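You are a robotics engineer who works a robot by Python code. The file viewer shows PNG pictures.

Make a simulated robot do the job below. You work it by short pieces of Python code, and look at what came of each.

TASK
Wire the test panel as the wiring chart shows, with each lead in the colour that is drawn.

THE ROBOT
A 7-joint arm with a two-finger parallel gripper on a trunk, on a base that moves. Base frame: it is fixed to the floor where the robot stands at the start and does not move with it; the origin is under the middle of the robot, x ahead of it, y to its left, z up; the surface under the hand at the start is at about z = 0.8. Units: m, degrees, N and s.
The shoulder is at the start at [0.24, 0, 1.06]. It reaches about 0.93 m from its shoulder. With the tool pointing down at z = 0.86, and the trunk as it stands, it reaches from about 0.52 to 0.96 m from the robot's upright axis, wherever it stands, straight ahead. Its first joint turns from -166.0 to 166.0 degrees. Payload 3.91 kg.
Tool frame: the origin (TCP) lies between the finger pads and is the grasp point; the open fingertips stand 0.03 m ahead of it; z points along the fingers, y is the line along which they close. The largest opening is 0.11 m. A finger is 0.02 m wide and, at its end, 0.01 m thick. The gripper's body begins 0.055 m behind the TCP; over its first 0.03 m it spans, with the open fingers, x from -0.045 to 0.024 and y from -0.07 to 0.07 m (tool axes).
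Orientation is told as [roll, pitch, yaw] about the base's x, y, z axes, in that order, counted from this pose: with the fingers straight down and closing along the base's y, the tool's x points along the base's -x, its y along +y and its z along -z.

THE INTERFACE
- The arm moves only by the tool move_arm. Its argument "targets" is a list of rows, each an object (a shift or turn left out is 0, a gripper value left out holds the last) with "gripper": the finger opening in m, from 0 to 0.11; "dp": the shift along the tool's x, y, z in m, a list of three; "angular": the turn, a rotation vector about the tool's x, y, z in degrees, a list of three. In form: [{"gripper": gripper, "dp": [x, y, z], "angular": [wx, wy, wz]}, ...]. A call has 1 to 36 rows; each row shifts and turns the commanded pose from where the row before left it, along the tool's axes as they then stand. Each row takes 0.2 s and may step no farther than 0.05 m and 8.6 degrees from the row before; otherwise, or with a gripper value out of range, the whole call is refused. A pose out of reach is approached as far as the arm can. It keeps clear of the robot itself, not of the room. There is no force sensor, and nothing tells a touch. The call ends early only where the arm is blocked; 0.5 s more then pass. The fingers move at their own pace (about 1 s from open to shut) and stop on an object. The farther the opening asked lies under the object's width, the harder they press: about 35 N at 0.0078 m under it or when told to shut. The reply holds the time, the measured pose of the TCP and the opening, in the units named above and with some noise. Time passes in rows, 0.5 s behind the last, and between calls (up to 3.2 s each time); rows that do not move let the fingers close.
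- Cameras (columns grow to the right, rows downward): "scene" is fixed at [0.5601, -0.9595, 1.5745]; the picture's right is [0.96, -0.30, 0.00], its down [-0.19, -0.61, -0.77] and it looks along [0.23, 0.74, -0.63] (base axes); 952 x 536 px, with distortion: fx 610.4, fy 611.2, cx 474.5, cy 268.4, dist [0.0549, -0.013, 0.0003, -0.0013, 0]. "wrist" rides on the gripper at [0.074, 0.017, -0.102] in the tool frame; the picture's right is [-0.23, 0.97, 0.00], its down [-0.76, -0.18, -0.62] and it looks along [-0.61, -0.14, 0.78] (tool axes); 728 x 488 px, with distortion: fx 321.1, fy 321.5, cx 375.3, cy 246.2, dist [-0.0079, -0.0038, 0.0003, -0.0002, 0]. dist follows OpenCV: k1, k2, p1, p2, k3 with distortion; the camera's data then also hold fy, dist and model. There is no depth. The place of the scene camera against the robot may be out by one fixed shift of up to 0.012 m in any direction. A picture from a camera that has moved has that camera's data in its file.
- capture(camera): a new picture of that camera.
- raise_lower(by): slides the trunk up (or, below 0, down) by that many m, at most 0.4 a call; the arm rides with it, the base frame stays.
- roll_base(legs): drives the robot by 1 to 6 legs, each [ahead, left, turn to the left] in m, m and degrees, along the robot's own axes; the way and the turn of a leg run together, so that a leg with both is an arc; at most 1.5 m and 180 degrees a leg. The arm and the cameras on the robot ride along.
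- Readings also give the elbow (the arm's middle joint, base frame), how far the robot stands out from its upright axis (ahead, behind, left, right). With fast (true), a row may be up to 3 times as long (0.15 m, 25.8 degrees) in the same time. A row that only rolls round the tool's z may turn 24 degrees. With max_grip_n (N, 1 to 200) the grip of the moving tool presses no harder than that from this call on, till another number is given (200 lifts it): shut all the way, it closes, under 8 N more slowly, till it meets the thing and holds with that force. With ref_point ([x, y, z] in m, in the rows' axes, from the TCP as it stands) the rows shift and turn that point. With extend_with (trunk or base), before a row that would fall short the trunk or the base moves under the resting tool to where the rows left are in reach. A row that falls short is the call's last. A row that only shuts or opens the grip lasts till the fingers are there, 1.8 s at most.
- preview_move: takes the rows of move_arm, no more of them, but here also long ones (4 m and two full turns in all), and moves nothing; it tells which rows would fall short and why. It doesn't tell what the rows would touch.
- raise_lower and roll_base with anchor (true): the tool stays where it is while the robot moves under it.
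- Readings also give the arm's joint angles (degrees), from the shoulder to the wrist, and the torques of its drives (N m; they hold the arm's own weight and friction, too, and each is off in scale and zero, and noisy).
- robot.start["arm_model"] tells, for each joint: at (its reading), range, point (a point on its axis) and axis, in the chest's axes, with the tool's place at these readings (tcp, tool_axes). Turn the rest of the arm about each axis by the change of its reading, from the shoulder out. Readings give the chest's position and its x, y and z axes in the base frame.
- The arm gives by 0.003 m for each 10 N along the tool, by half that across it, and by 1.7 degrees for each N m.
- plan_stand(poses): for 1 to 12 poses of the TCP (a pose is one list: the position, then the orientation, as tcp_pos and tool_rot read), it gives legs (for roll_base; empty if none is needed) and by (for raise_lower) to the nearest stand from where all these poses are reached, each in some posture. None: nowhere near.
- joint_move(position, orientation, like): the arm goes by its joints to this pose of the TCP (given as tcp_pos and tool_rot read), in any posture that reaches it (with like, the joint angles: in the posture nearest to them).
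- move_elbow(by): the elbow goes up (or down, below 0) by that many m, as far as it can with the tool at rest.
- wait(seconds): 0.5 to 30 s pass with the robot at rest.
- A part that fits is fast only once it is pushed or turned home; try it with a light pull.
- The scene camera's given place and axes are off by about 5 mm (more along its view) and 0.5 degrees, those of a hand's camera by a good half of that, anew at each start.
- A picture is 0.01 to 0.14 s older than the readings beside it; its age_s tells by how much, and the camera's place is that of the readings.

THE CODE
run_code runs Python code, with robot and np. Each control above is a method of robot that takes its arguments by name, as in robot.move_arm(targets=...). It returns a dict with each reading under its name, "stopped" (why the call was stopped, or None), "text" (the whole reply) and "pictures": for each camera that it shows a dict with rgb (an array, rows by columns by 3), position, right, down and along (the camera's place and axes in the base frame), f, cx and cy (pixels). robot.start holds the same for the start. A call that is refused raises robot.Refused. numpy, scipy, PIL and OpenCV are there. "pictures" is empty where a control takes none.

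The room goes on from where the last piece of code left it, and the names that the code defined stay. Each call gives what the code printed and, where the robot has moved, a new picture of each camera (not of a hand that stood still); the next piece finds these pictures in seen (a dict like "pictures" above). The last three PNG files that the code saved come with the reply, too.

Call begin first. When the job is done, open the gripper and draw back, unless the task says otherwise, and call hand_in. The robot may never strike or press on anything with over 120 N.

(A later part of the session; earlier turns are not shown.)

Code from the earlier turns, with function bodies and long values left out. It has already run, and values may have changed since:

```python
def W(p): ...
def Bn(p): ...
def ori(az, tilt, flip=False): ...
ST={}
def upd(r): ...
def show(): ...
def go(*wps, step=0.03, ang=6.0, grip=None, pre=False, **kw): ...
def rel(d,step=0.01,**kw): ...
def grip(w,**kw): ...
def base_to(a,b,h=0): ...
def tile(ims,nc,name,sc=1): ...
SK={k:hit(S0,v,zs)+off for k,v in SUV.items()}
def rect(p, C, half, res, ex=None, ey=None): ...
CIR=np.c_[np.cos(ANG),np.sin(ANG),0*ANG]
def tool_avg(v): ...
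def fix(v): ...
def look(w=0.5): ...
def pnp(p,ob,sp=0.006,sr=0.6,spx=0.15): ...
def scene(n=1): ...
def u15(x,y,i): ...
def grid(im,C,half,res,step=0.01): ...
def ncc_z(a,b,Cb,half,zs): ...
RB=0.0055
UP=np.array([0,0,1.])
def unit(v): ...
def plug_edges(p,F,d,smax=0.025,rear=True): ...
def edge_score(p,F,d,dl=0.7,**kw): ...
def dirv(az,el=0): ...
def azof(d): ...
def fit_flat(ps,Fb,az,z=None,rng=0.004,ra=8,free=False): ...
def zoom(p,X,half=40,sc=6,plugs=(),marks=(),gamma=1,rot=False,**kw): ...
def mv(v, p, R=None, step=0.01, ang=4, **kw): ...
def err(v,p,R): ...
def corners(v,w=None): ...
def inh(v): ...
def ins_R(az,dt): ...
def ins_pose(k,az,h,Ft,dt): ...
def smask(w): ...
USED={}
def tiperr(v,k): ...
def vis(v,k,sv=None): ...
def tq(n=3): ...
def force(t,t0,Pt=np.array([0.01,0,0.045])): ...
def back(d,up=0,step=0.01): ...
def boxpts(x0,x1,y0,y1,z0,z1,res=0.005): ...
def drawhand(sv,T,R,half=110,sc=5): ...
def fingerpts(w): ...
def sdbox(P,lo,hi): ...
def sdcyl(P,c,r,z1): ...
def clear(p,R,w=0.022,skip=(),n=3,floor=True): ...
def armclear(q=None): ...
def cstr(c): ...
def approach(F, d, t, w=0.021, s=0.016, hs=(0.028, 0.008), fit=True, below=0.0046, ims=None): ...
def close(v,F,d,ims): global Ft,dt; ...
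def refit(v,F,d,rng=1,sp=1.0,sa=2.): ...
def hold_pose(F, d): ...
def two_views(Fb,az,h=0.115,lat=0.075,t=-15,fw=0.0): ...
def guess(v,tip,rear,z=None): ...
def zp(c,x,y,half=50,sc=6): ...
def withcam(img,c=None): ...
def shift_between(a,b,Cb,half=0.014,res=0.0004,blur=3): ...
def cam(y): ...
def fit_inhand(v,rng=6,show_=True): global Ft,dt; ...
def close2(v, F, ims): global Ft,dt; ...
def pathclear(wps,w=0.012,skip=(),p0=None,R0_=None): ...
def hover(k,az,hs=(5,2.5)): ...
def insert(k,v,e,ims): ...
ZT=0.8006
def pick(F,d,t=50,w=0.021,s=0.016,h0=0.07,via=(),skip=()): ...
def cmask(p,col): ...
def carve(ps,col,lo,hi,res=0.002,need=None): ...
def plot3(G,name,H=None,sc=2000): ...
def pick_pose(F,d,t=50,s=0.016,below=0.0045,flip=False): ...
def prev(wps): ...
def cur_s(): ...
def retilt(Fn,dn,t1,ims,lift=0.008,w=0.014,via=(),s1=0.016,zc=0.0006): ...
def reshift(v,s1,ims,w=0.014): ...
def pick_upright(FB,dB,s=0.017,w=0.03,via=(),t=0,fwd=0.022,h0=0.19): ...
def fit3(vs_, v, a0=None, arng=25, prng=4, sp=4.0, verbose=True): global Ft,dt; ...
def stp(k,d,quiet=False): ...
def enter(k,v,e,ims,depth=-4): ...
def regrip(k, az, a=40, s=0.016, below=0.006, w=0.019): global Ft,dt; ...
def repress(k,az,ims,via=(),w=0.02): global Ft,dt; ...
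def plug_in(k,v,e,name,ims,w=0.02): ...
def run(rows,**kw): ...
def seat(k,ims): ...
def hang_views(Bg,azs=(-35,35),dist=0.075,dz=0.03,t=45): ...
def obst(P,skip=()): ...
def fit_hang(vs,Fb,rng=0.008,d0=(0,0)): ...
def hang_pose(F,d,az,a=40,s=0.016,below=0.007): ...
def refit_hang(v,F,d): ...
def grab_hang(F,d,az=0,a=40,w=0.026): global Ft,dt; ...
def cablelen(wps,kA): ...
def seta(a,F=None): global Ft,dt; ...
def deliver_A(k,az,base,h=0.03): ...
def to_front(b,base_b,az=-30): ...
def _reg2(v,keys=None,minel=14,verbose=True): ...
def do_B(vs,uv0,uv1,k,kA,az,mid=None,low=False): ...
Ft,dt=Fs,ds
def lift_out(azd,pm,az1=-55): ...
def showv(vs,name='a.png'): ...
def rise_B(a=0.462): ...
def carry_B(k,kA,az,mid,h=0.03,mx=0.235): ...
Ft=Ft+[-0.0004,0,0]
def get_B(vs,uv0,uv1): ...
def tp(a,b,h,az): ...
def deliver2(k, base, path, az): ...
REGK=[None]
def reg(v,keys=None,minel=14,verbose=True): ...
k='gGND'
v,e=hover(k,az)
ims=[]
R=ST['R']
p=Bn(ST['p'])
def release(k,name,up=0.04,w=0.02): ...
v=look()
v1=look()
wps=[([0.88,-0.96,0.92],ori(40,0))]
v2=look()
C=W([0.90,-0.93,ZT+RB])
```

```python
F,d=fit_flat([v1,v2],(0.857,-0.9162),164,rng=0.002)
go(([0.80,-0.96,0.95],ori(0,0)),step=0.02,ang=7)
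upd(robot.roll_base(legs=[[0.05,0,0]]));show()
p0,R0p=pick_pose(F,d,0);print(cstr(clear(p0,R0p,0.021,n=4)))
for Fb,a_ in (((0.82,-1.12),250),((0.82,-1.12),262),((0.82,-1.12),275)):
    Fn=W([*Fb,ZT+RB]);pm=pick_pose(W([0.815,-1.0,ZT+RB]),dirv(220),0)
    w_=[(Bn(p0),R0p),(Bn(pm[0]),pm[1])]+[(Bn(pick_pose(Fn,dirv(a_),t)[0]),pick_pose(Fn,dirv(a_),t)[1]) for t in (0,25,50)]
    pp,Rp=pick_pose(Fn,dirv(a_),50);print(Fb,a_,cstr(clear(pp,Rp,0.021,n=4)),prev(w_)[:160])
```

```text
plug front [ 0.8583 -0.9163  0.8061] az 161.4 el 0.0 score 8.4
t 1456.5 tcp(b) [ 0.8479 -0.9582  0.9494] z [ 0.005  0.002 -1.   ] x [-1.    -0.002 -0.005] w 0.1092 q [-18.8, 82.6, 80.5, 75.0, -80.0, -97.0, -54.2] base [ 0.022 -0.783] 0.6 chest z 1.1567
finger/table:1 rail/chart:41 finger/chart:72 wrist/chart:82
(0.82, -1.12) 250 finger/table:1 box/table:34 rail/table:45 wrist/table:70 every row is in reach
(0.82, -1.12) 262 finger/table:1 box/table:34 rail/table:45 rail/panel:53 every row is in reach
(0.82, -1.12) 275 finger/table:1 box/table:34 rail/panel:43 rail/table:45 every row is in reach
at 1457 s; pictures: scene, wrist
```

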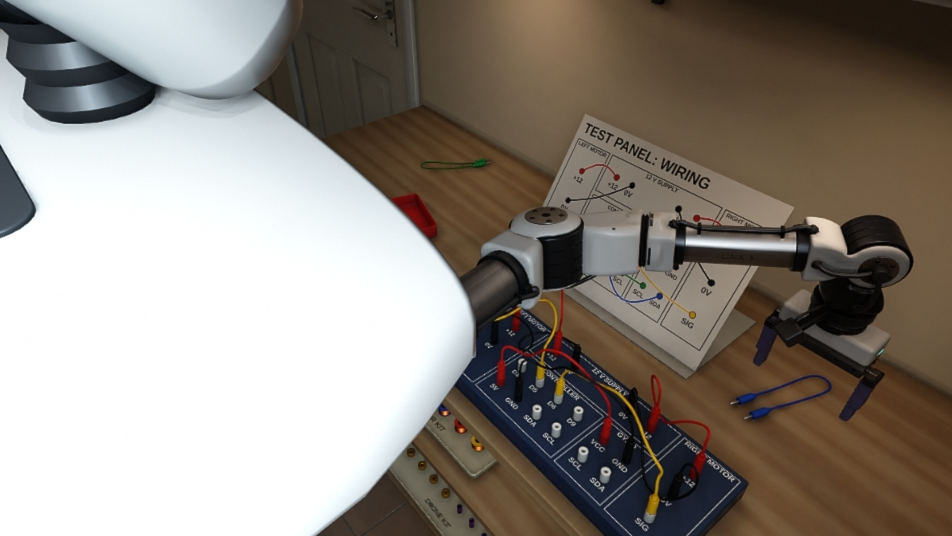

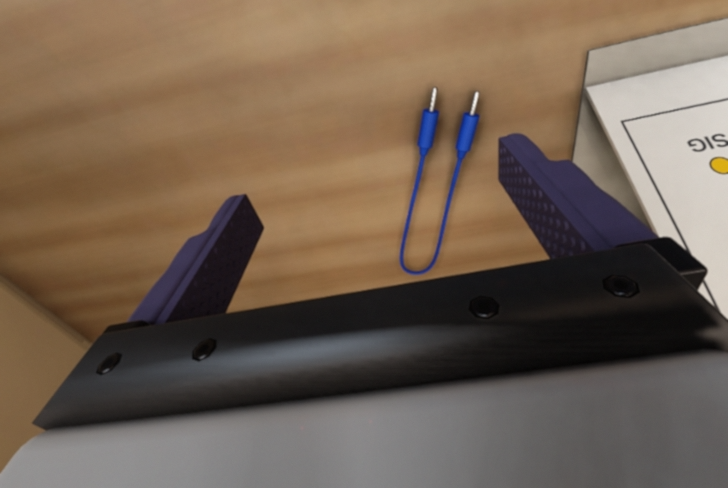

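```python
v3=look();F,d=fit_flat([v1,v2,v3],(0.858,-0.9162),163,rng=0.002)
grip(0.021)
v,F,d,ims=pick_upright(F,d,s=0.016,w=0.021,h0=0.08)
v=close2(v,F,ims);Ft[1]=0.0001
tile(ims,3,'a.png');show();print(armclear())
```

```text
plug front [ 0.8582 -0.917   0.8061] az 163.1 el 0.0 score 8.6
at grasp finger/table:1 rail/chart:42 finger/chart:73 wrist/chart:83 | finger/table:1 rail/chart:42 cam/S12R:70 finger/chart:72
path: rail/chart:70 finger/table:31
t 1460.0 tcp(b) [ 0.8443 -0.9117  0.861 ] z [ 0.003 -0.001 -1.   ] x [-0.957  0.289 -0.003] w 0.0208 q [-25.4, 75.1, 85.2, 77.6, -74.3, -91.2, -33.6] base [ 0.023 -0.783] 0.6 chest z 1.1569
  refit [-0.1  0.2 -1.5] score 8.4
err mm [ 0.6 -0.7 -1. ] deg [-0.2   0.05 -0.24] w 0.0208 tq [-0.25, 19.01, -7.16, 2.7, 0.04, -0.01, -0.1]
err mm [ 0.2 -1.1  0.5] deg [-0.21  0.05 -0.22] w 0.0208 tq [-0.1, 18.92, -7.1, 2.51, 0.06, -0.02, -0.07]
  refit [0.  0.3 0.3] score 6.7
width 0.0108
  inhand fit [-0.39 -0.64 -0.22] score 5.2 Ft [0.0062 0.0003 0.026 ] a 89.9 s 16.2 below 4.0
t 1465.9 tcp(b) [ 0.8636 -0.9205  0.8319] z [-0.003 -0.003 -1.   ] x [-0.947  0.321  0.002] w 0.0108 q [-21.1, 73.4, 85.1, 69.2, -72.9, -88.5, -28.1] base [ 0.023 -0.783] 0.6 chest z 1.1569
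[(86, 'GND'), (87, 'D5')]
at 1466 s; pictures: scene, wrist, a.png
```

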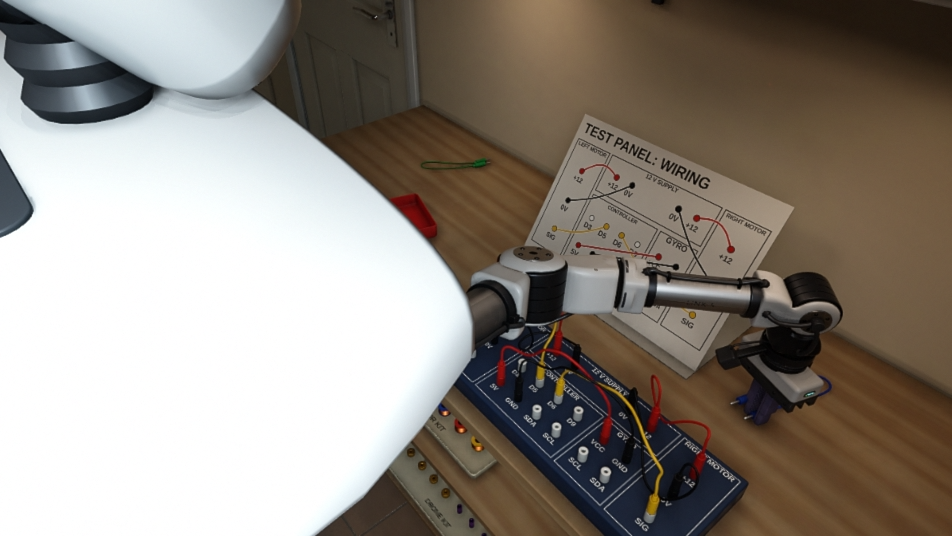

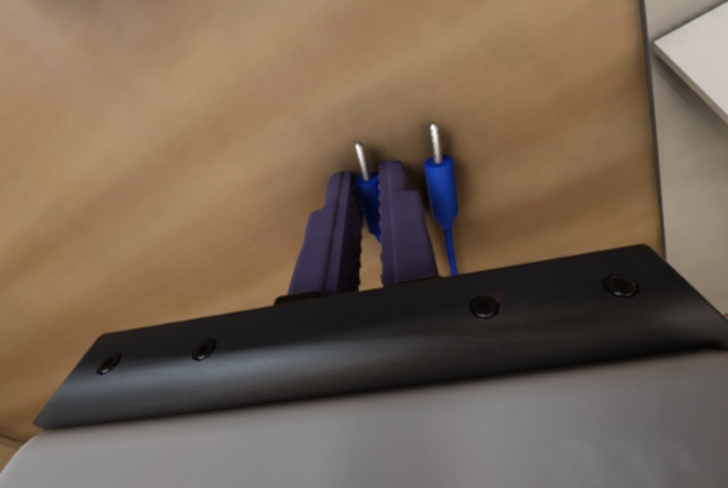

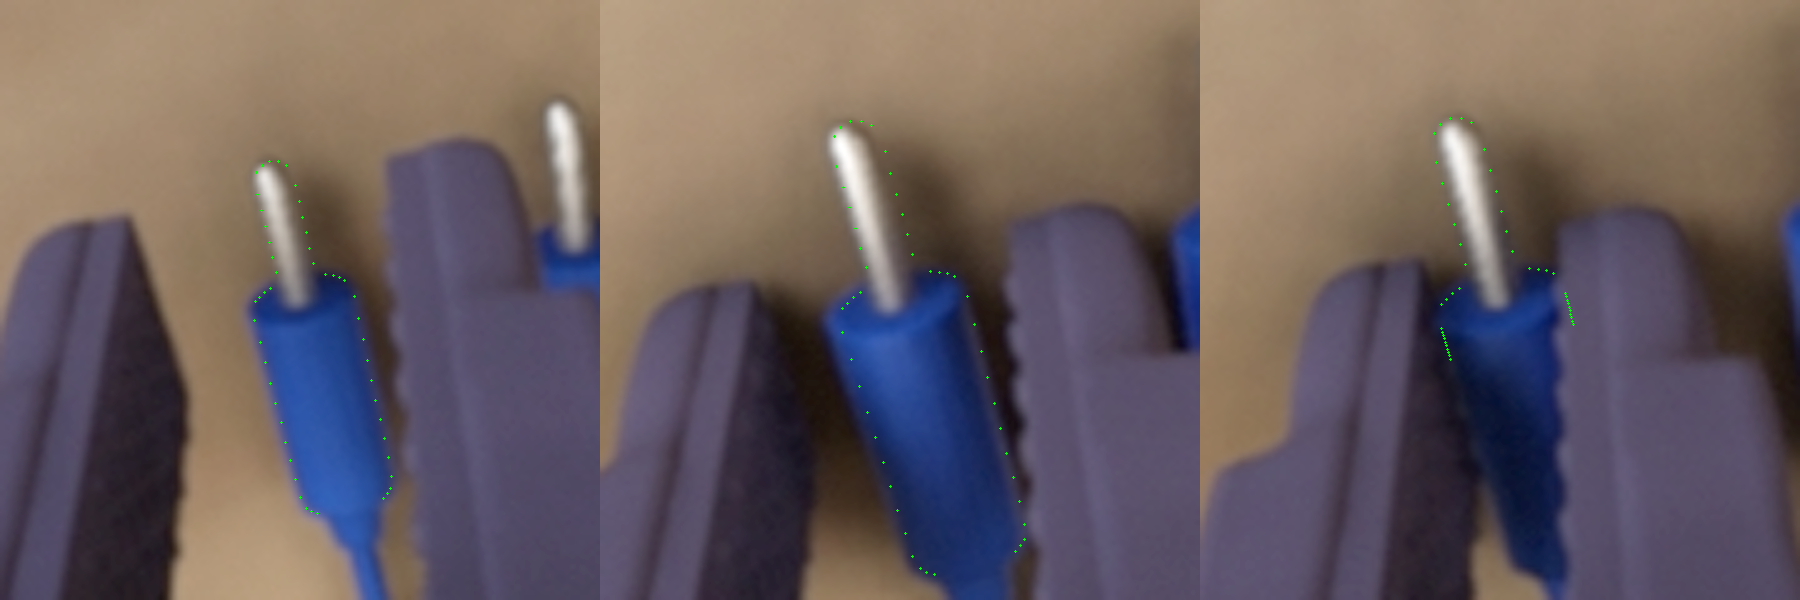

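```python
rel([0,0,0.006])
wps=[]
for Fb,a_ in (((0.835,-0.925),180),((0.815,-0.96),215),((0.812,-1.03),250),((0.815,-1.12),262)):
    p_,R_=hold_pose(W([*Fb,ZT+RB+0.006]),dirv(a_));wps.append((Bn(p_),R_))
print(prev(wps));pathclear(wps)
go(*wps,step=0.01,ang=5);show();print(armclear(),Bn(ST['r']['elbow']))
upd(robot.move_elbow(by=0.12));show();print(armclear(),Bn(ST['r']['elbow']))
```

```text
every row is in reach
path: finger/table:7 finger/table:8 finger/table:8 finger/table:8
t 1472.4 tcp(b) [ 0.8167 -1.1158  0.8397] z [-0.003  0.    -1.   ] x [-0.141 -0.99   0.   ] w 0.0108 q [3.5, 70.1, 73.1, 59.3, -64.5, -93.6, -139.9] base [ 0.023 -0.783] 0.6 chest z 1.1511
[(69, 'VCC'), (70, 'gGND')] [ 0.5962 -0.8259  1.0379]
t 1474.0 tcp(b) [ 0.8163 -1.1157  0.8396] z [-0.003  0.    -1.   ] x [-0.141 -0.99   0.   ] w 0.0108 q [4.9, 90.4, 112.9, 58.3, -103.1, -71.0, -141.9] base [ 0.022 -0.782] 0.6 chest z 1.1649
[(148, 'R12'), (159, 'R0')] [ 0.6177 -0.832   1.1537]
at 1474 s; pictures: scene, wrist
```

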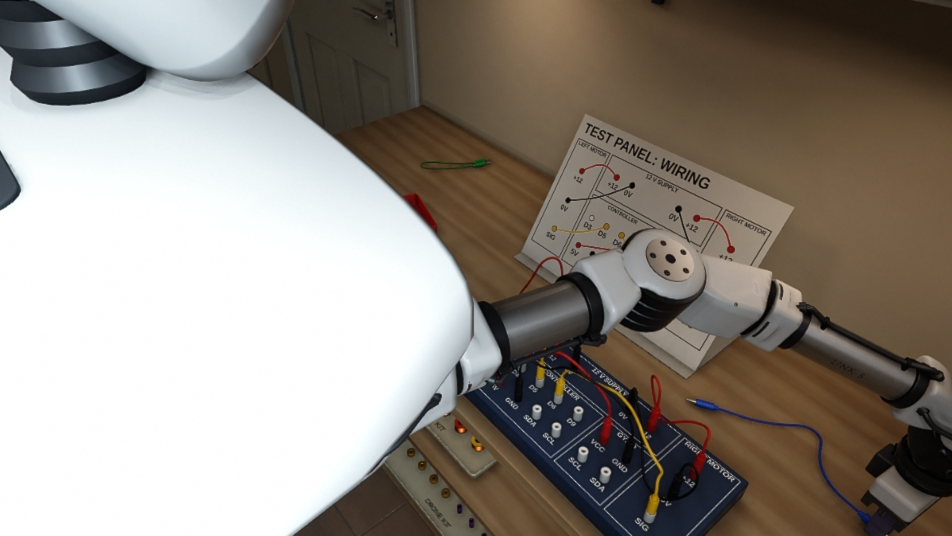

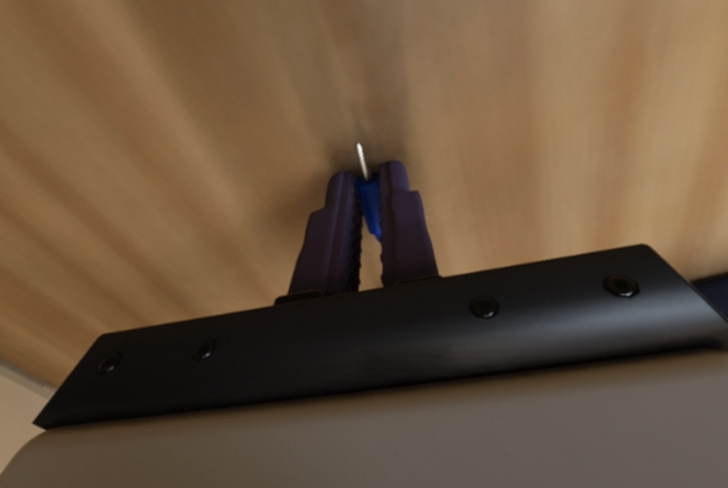

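```python
Fn,dn=W([0.815,-1.12,ZT+RB]),dirv(262)
t=prev([(Bn(pick_pose(Fn,dn,t)[0]),pick_pose(Fn,dn,t)[1]) for t in (0,10,20,30,40,50)]);print(t)
if 'short' not in t:
    ims=[];v=retilt(Fn,dn,50,ims,lift=0.002);Ft[1]=0.0001
    show();print(armclear(),Bn(ST['r']['elbow']));tile(ims,3,'a.png')
```

```text
every row is in reach
station finger/table:1 box/table:34 rail/table:45 rail/panel:49
path: finger/table:4
err mm [-0.9  0.6  0.6] deg [ 0.24  0.18 -0.15] w 0.0141 tq [0.09, 17.65, -7.4, 2.71, -0.63, 0.22, -0.11]
width 0.0102
  inhand fit [-5.54 -0.21 -0.22] score 4.7 Ft [0.0003 0.0003 0.0358] a 40.2 s 11.0 below 4.1
t 1483.4 tcp(b) [ 0.8183 -1.0879  0.8288] z [-0.11  -0.756 -0.645] x [-0.09  -0.639  0.764] w 0.0102 q [-20.5, 68.8, 92.4, 68.3, -117.3, -53.1, -111.1] base [ 0.023 -0.783] 0.6 chest z 1.1662
[(42, 'S0R'), (45, 'S12R')] [ 0.5835 -0.6857  1.0334]
at 1484 s; pictures: scene, wrist, a.png
```

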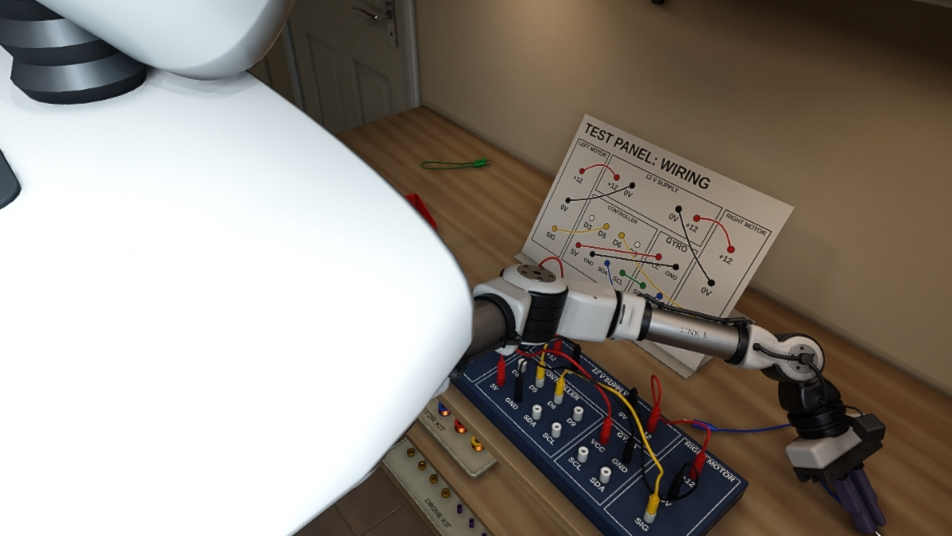

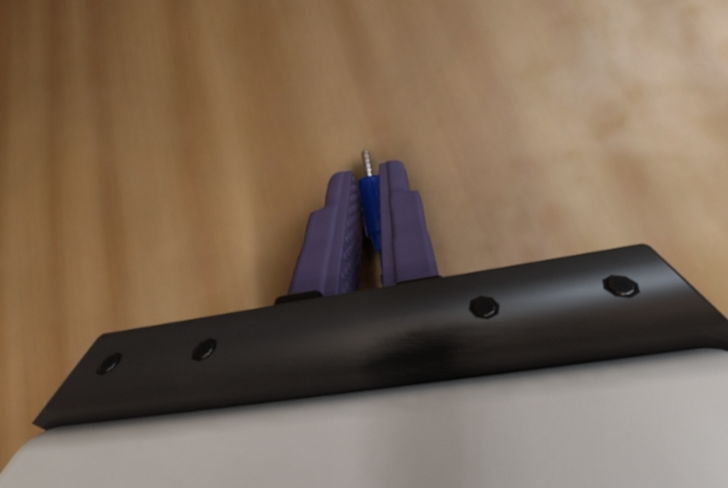

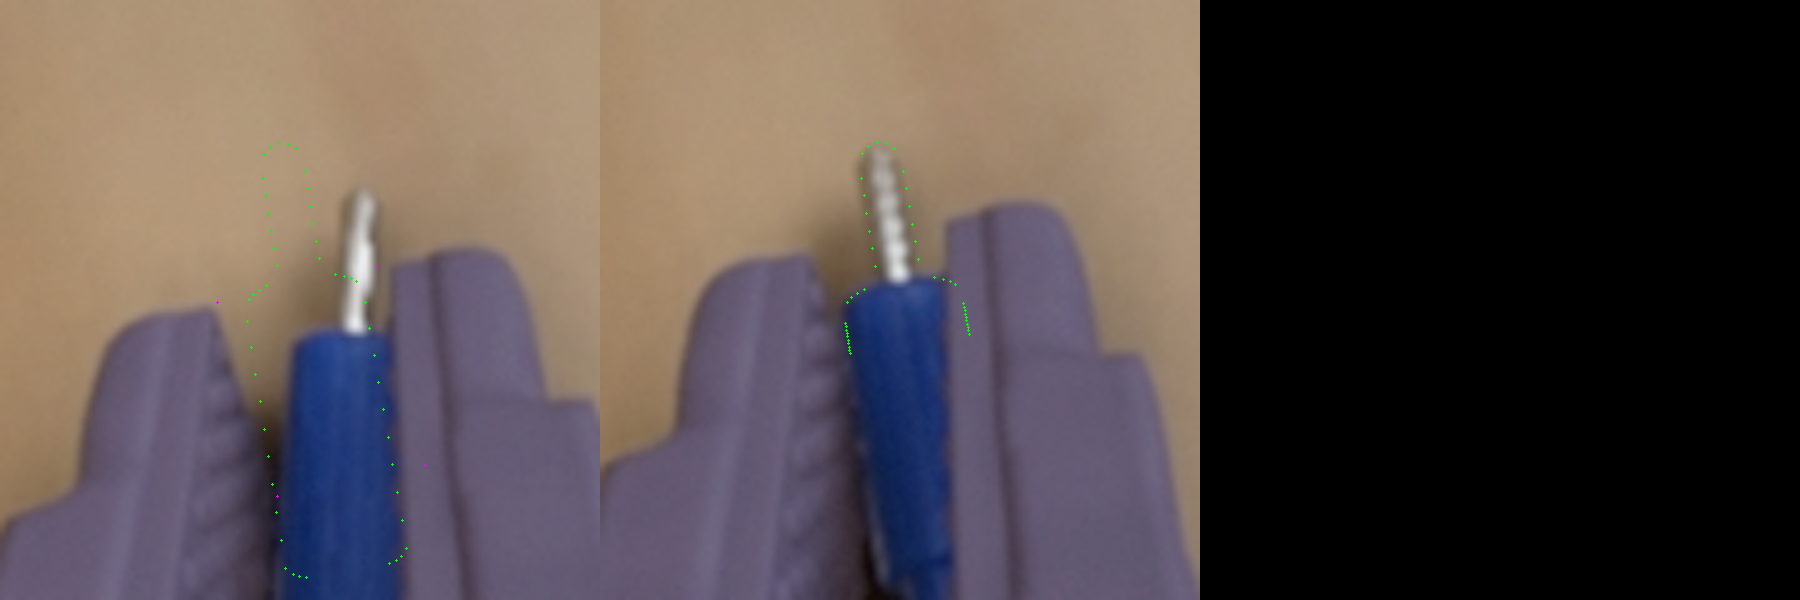

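```python
upd(robot.move_elbow(by=0.10));show();print(armclear(),Bn(ST['r']['elbow']))
v=look();F_,d_=inh(v);print(Bn(F_),Bn(d_))
grip(0.0145);v=look();ims=[zoom(v,F_,60,5,[(F_,d_)],gamma=0.7)]
F_=W([*Bn(F_)[:2],ZT+RB]);d_=dirv(azof(d_))
pp,Rp=pick_pose(F_,d_,50,s=0.0175,below=0.0046);mv(v,pp,Rp,step=0.003);v=look();err(v,pp,Rp);ims.append(zoom(v,F_,60,5,[(F_,d_)],gamma=0.7))
v=close2(v,F_,ims);Ft[1]=0.0001;show();print(armclear());tile(ims,3,'a.png')
```

```text
t 1488.4 tcp(b) [ 0.8181 -1.0879  0.8287] z [-0.11  -0.755 -0.647] x [-0.09  -0.64   0.763] w 0.0102 q [-14.8, 88.2, 121.1, 68.7, -161.7, -39.9, -90.6] base [ 0.023 -0.783] 0.6 chest z 1.1627
[(83, 'S12R'), (88, 'S0R')] [ 0.6127 -0.7114  1.1327]
[ 0.8139 -1.1143  0.806 ] [-0.1424 -0.9898 -0.0001]
err mm [1.3 0.2 0.4] deg [ 0.12 -0.31  0.06] w 0.0146 tq [-0.27, 19.2, -7.34, -0.54, -0.59, 0.03, -0.06]
width 0.0107
  inhand fit [-1.2  -0.36 -0.42] score 6.6 Ft [0.0039 0.0003 0.0402] a 40.0 s 16.8 below 4.1
t 1493.5 tcp(b) [ 0.8208 -1.0804  0.8292] z [-0.103 -0.759 -0.643] x [-0.095 -0.636  0.766] w 0.0107 q [-16.7, 85.7, 117.6, 68.7, -155.7, -40.8, -92.8] base [ 0.023 -0.783] 0.6 chest z 1.1653
[(79, 'S12R'), (82, 'S0R')]
at 1494 s; pictures: scene, wrist, a.png
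```

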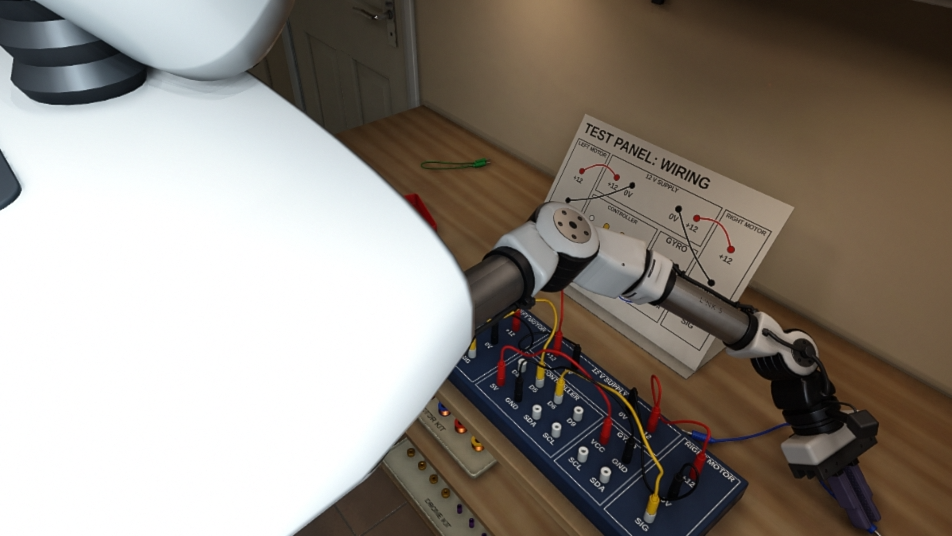

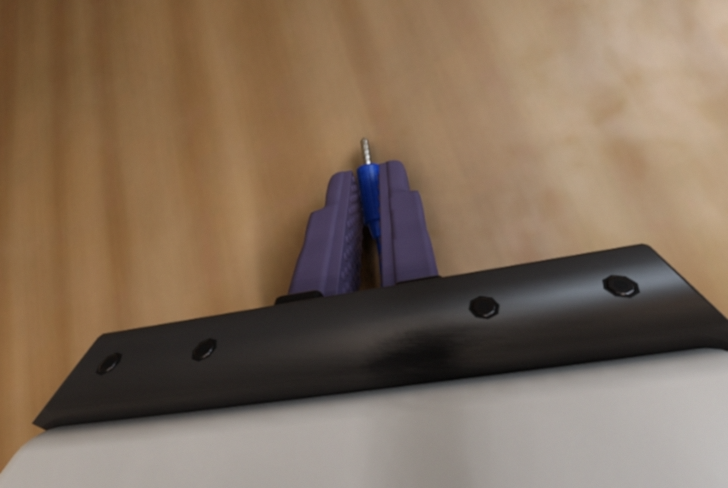

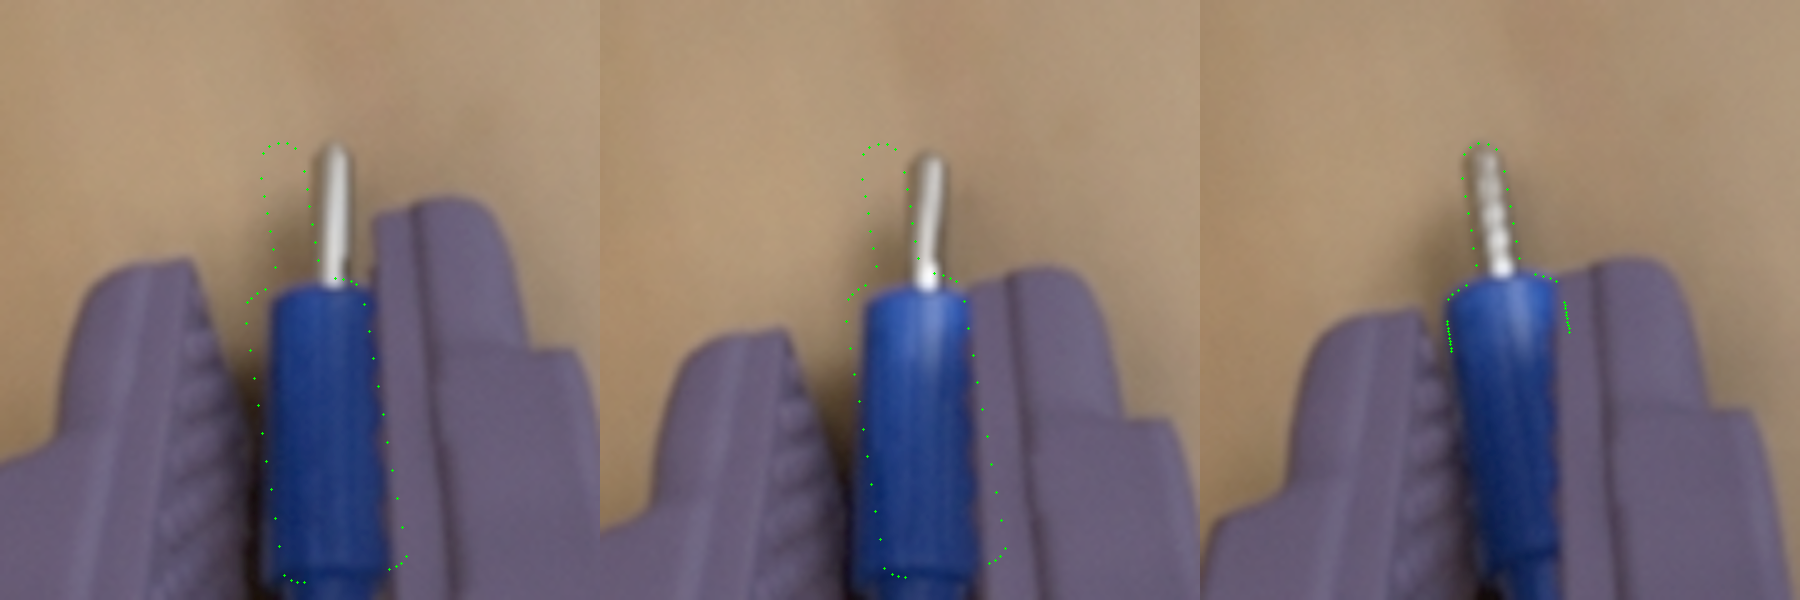

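```python
lift_out(262,(0.83,-1.08),az1=-50)
v=look();tile([fit_inhand(v,2)],1,'a.png')
for kk in ('gSDA','SDA'):
  for a_ in (-60,-45,-30,0,15,30): print(kk,a_,cstr(clear(*ins_pose(kk,a_,-0.016,Ft,dt),0.02,skip=[kk],n=3)))
```

```text
every row is in reach
path: finger/table:34 finger/table:92 wrist/shelf:76
t 1507.3 tcp(b) [ 0.8303 -1.0807  1.1327] z [ 0.416 -0.488 -0.767] x [-0.497  0.584 -0.641] w 0.0107 q [-25.1, 105.4, 84.4, 93.9, -90.8, -56.9, -23.5] base [ 0.023 -0.783] 0.6 chest z 1.1548
[(80, 'shelf'), (270, 'GND')]
  inhand fit [-0.08  0.02 -0.16] score 8.8 Ft [0.0038 0.0001 0.0402] a 40.0 s 16.7 below 4.1
gSDA -60 finger/gSCL:15 finger/gGND:20 finger/panel:22
gSDA -45 finger/gSCL:12 finger/panel:22 finger/gGND:24
gSDA -30 finger/gSCL:11 finger/panel:22 finger/gGND:29
gSDA 0 finger/gSCL:16 finger/panel:22 finger/gGND:36
gSDA 15 finger/gSCL:20 finger/panel:22 finger/gGND:33
gSDA 30 finger/panel:22 finger/gSCL:22 finger/gGND:28
SDA -60 finger/GND:-2 finger/D6:20 finger/V5:22
SDA -45 finger/GND:-3 finger/panel:22 finger/D6:24
SDA -30 finger/GND:4 finger/panel:22 finger/SCL:22
SDA 0 finger/GND:12 finger/SCL:16 finger/panel:22
SDA 15 finger/SCL:13 finger/GND:13 finger/panel:22
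SDA 30 finger/SCL:11 finger/GND:15 finger/panel:22
at 1508 s; pictures: scene, wrist, a.png
```

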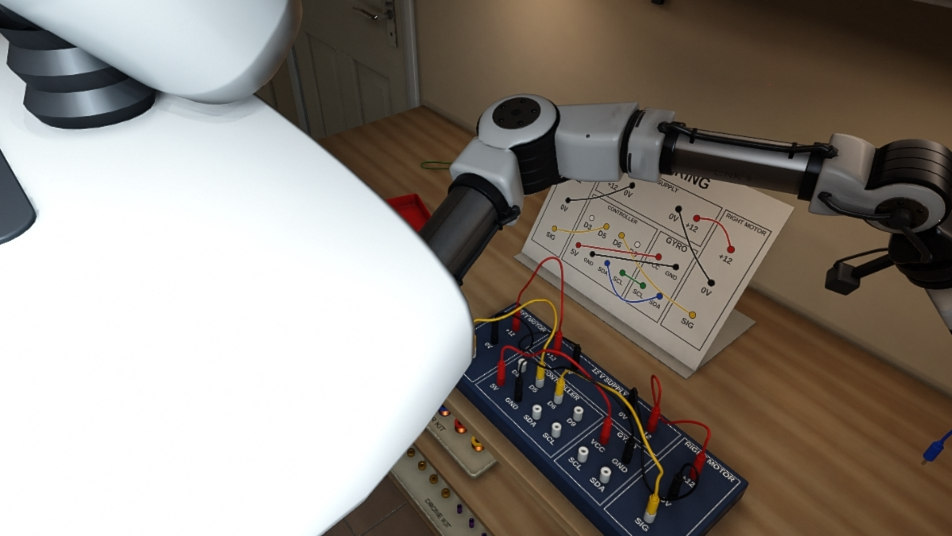

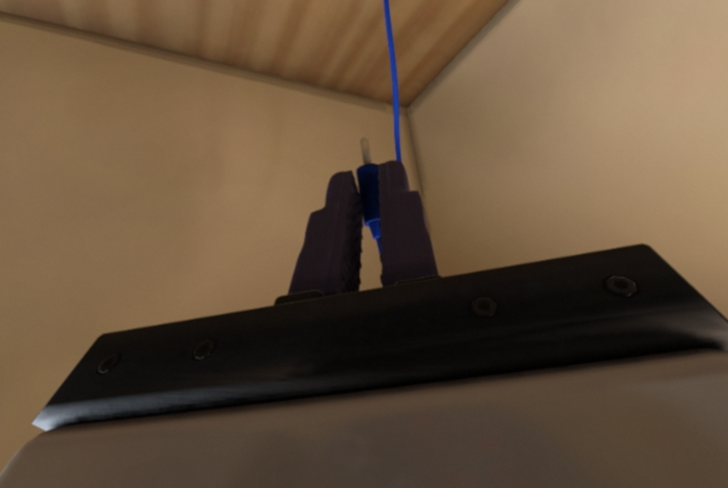

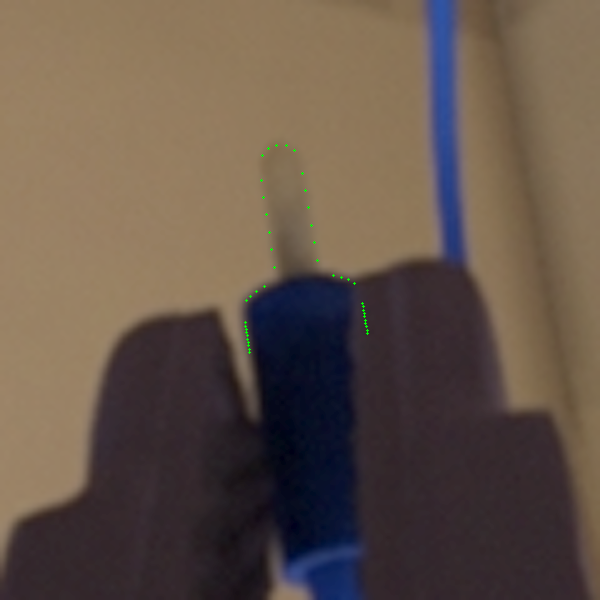

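```python
k='gSDA';az=-35
deliver2(k,(-0.25,-0.74),[(0.44,-0.865,0.02,-55),(0.545,-0.865,0.014,-55)],az)
v,e=hover(k,az);tile(vis(v,k),3,'a.png')
```

```text
t 1513.7 tcp(b) [ 0.4271 -1.0436  1.1282] z [ 0.362 -0.534 -0.764] x [-0.428  0.632 -0.645] w 0.0107 q [-33.1, 107.8, 79.8, 117.2, -88.0, -56.4, -36.2] base [-0.251 -0.743] 0.7 chest z 1.1529
every row is in reach
path: finger/RSIG:246 finger/panel:108 finger/gSDA:41 finger/gSDA:32
t 1530.2 tcp(b) [ 0.5598 -0.8452  0.9188] z [ 0.527 -0.365 -0.767] x [-0.625  0.445 -0.641] w 0.0104 q [-50.7, 84.4, 96.8, 109.7, -62.3, -50.1, -31.9] base [-0.251 -0.743] 0.7 chest z 1.1493
[(184, 'GND'), (196, 'SCL')]
reg ['D9', 'gSCL', 'gSDA'] dT [-0.4 -0.5 -1.1] rms 0.08
tip-socket mm [-0.44  0.21 11.79] lean [-0.28  0.02] tq [-0.09, 14.65, -9.02, 1.2, 0.39, 0.65, -0.07]
tip-socket mm [ 0.26 -0.61  5.62] lean [-0.31 -0.01] tq [-0.17, 14.95, -9.08, 1.35, 0.33, 0.64, -0.05]
tip-socket mm [-0.35  0.31  2.04] lean [-0.32  0.03] tq [-0.13, 14.72, -8.93, 1.56, 0.4, 0.67, -0.09]
at 1534 s; pictures: scene, wrist, a.png
```

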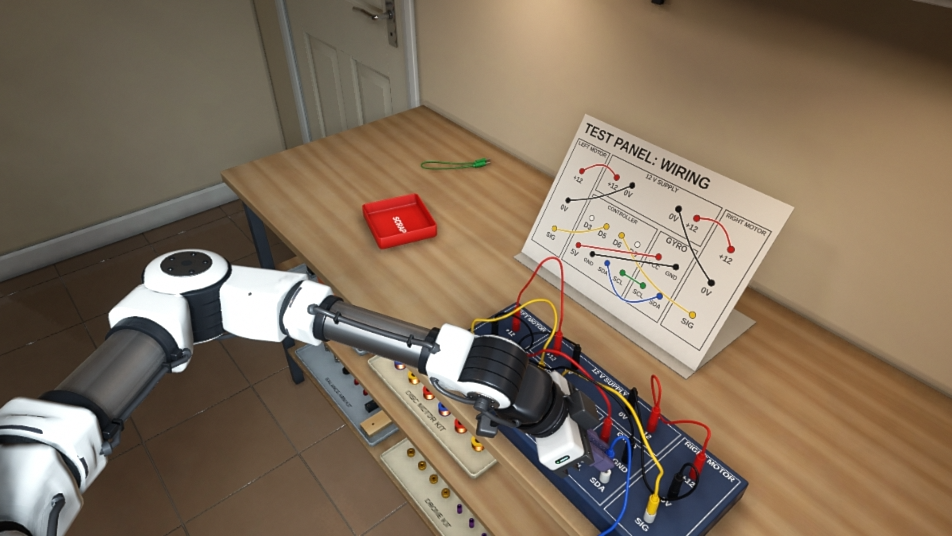

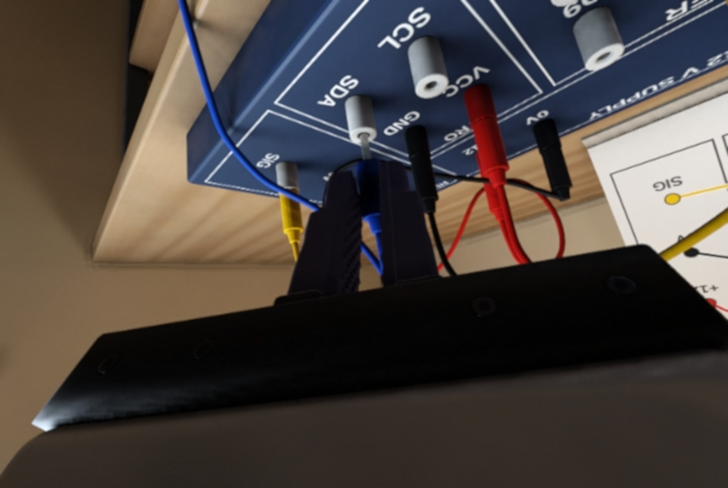

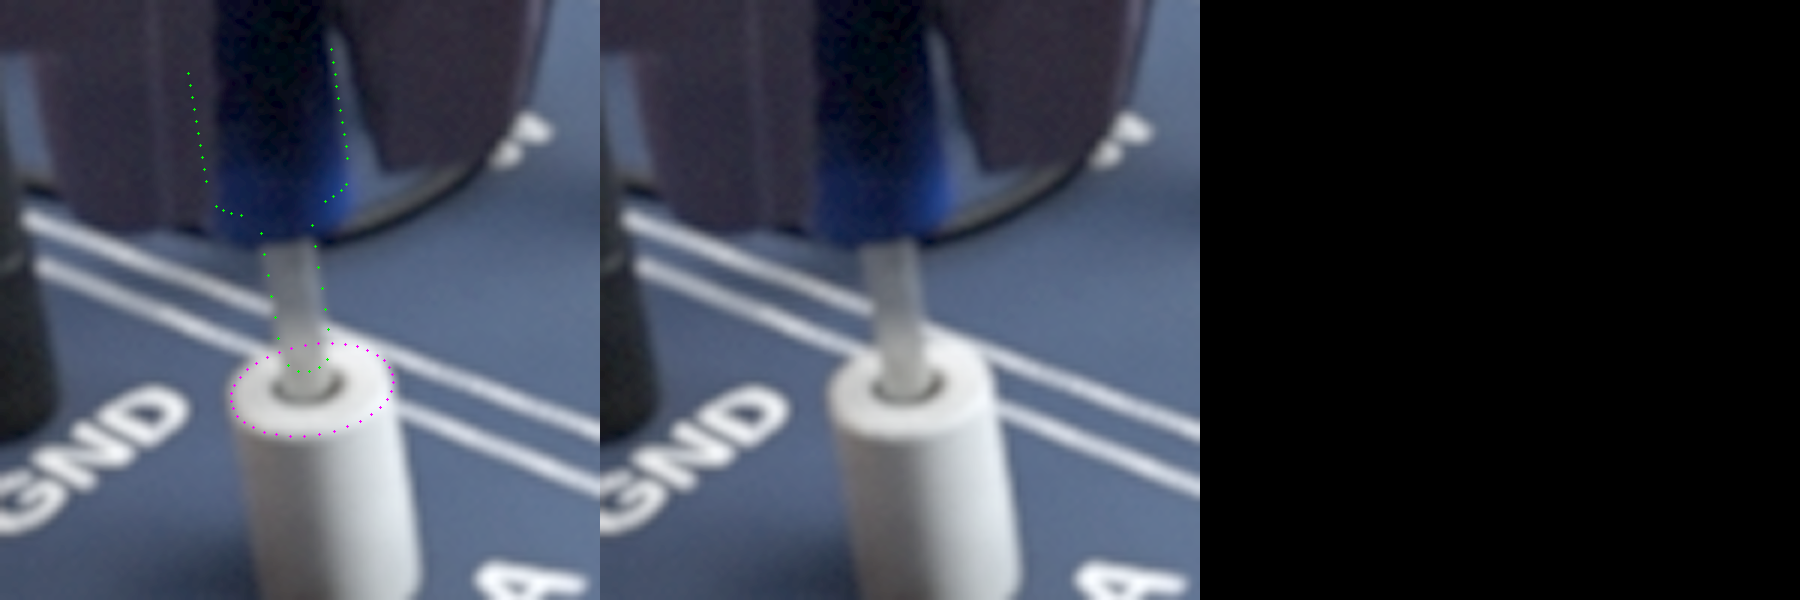

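```python
rel([0,0,0.008],step=0.003);v=reg(look(),verbose=False);sv=scene(4)
ims=[zoom(v,inh(v)[0],60,5,[inh(v)],gamma=0.6,rot=True),zoom(sv,inh(v)[0],25,12,[inh(v)],[SK[k]+0.0065*CIR],gamma=0.6)]
Fs,ds=Ft.copy(),dt.copy()
fit_inhand(v,5)
ims+=[zoom(v,inh(v)[0],60,5,[inh(v)],gamma=0.6,rot=True),zoom(sv,inh(v)[0],25,12,[inh(v)],[SK[k]+0.0065*CIR],gamma=0.6)]
tile(ims,2,'a.png')
```

```text
inhand fit [ 2.44  0.19 -0.19] score 5.8 Ft [0.0054 0.0001 0.042 ] a 40.0 s 19.1 below 4.1
at 1536 s; pictures: scene, wrist, a.png
```

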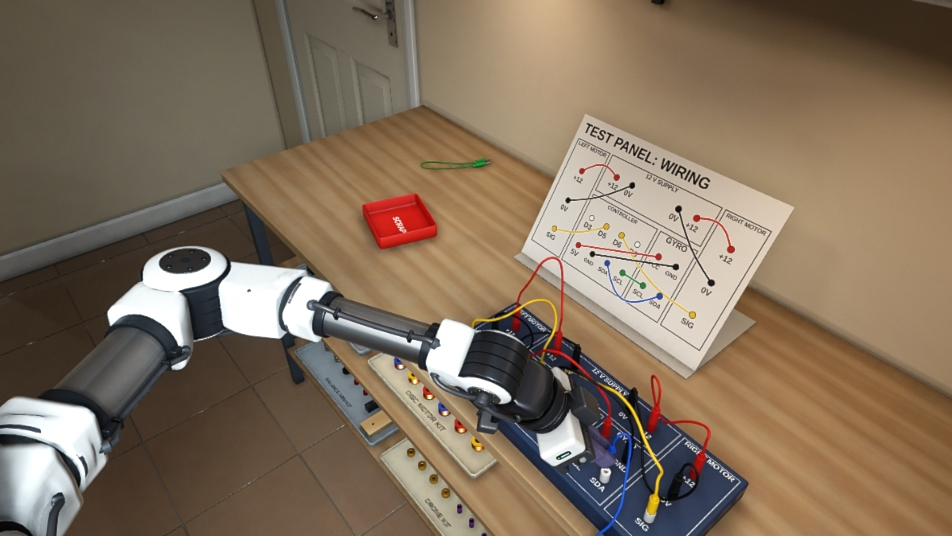

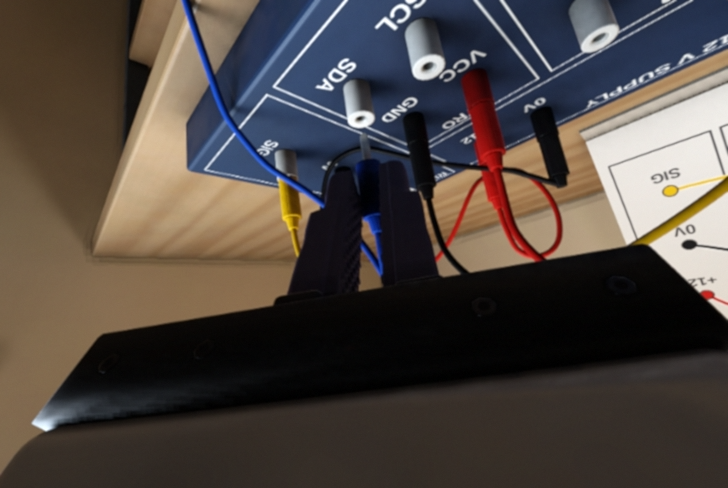

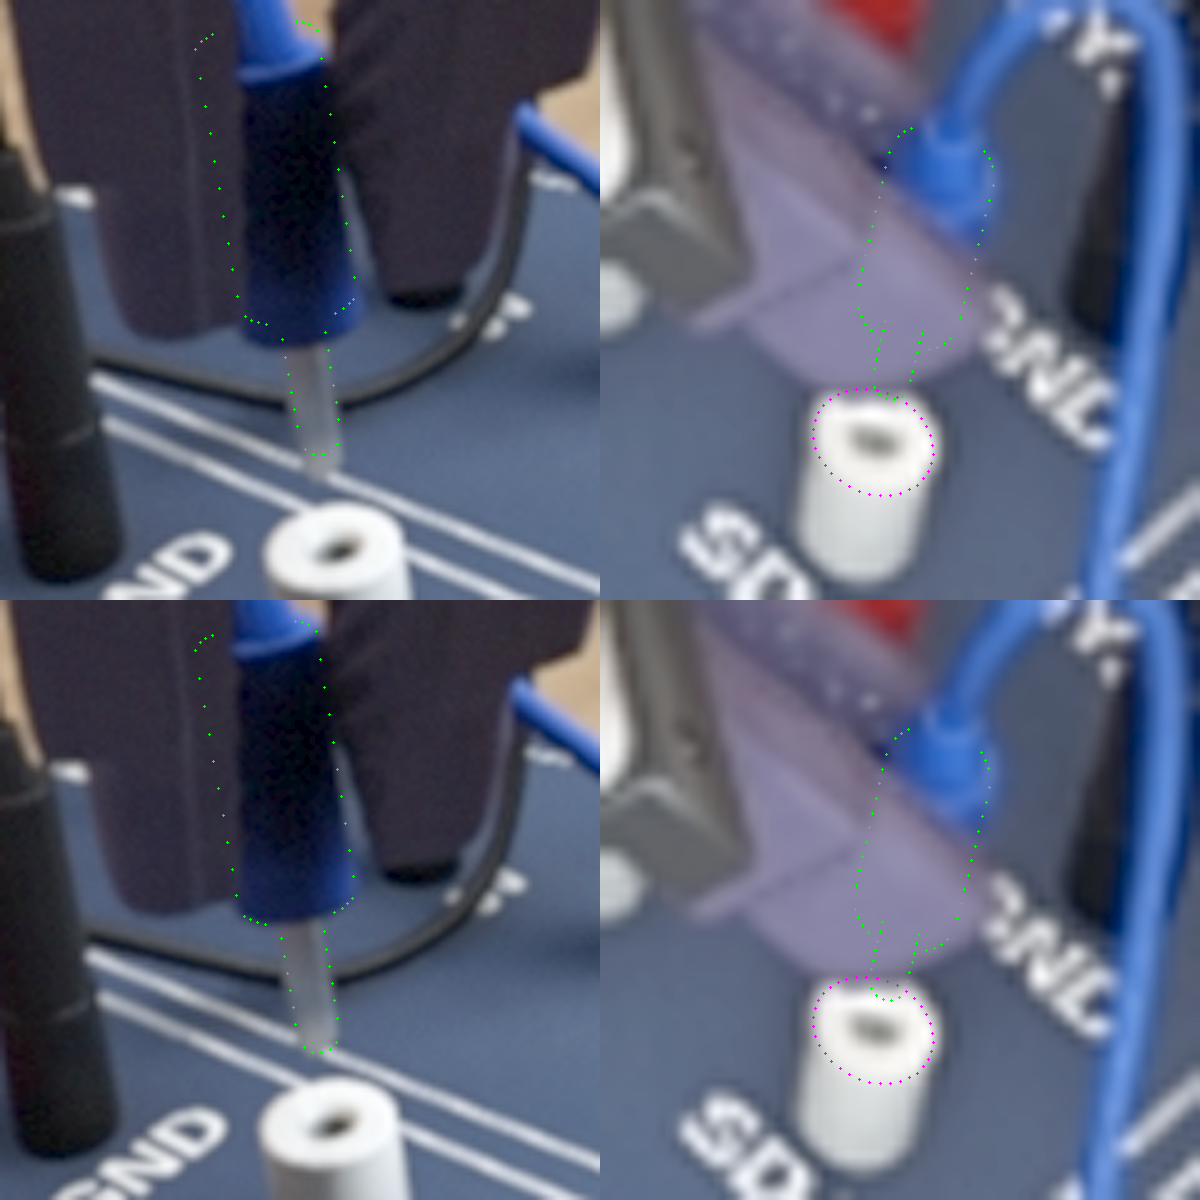

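```python
v,e=hover(k,az,hs=(3,));ims=[vis(v,k)[0]]
ok=plug_in(k,v,e,'blue',ims,w=0.02)
tile(ims,3,'b.png');show()
if ok:
    to_front(-0.89,-0.76)
    vs=hang_views([0.505,-0.89,0.68],dist=0.10);showv(vs)
```

```text
reg ['D9', 'gSCL', 'gSDA'] dT [-0.3 -0.3 -0.4] rms 0.07
tip-socket mm [-0.31  0.33 11.84] lean [ 0.06 -0.28] tq [-0.06, 14.55, -8.81, 1.44, 0.41, 0.65, -0.03]
tip-socket mm [ 0.56 -0.28  2.71] lean [ 0.06 -0.28] tq [-0.17, 14.83, -8.86, 1.27, 0.39, 0.68, -0.08]
  e [-0.5  0.4  0.7] F [-0.   0.2  0.2]
  e [-0.1  0.  -3.9] F [1.4 0.3 2.2]
  pushed: e [  0.1  -0.  -15.8] F [ 0.1 -0.1 18. ]
  pull test: moved 0.1 mm at -2.7 N
  pressed: e [  0.2  -0.  -15.7] F [-2.6  0.7 14.6]
seated True
t 1566.2 tcp(b) [ 0.4901 -0.8189  0.956 ] z [ 0.532 -0.368 -0.763] x [-0.627  0.434 -0.647] w 0.0198 q [-61.2, 86.3, 94.6, 124.6, -62.1, -53.8, -36.0] base [-0.251 -0.743] 0.7 chest z 1.1522
path: finger/panel:119 finger/table:64
path: finger/table:51
path: finger/table:61
t 1577.9 tcp(b) [ 0.4233 -0.946   0.7135] z [ 0.579  0.406 -0.707] x [-0.578 -0.408 -0.707] w 0.1098 q [-14.5, 35.4, 77.8, 86.4, 10.6, -98.5, -92.8] base [-0.335 -0.742] 0.2 chest z 1.1499
at 1578 s; pictures: scene, wrist, b.png, a.png
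```

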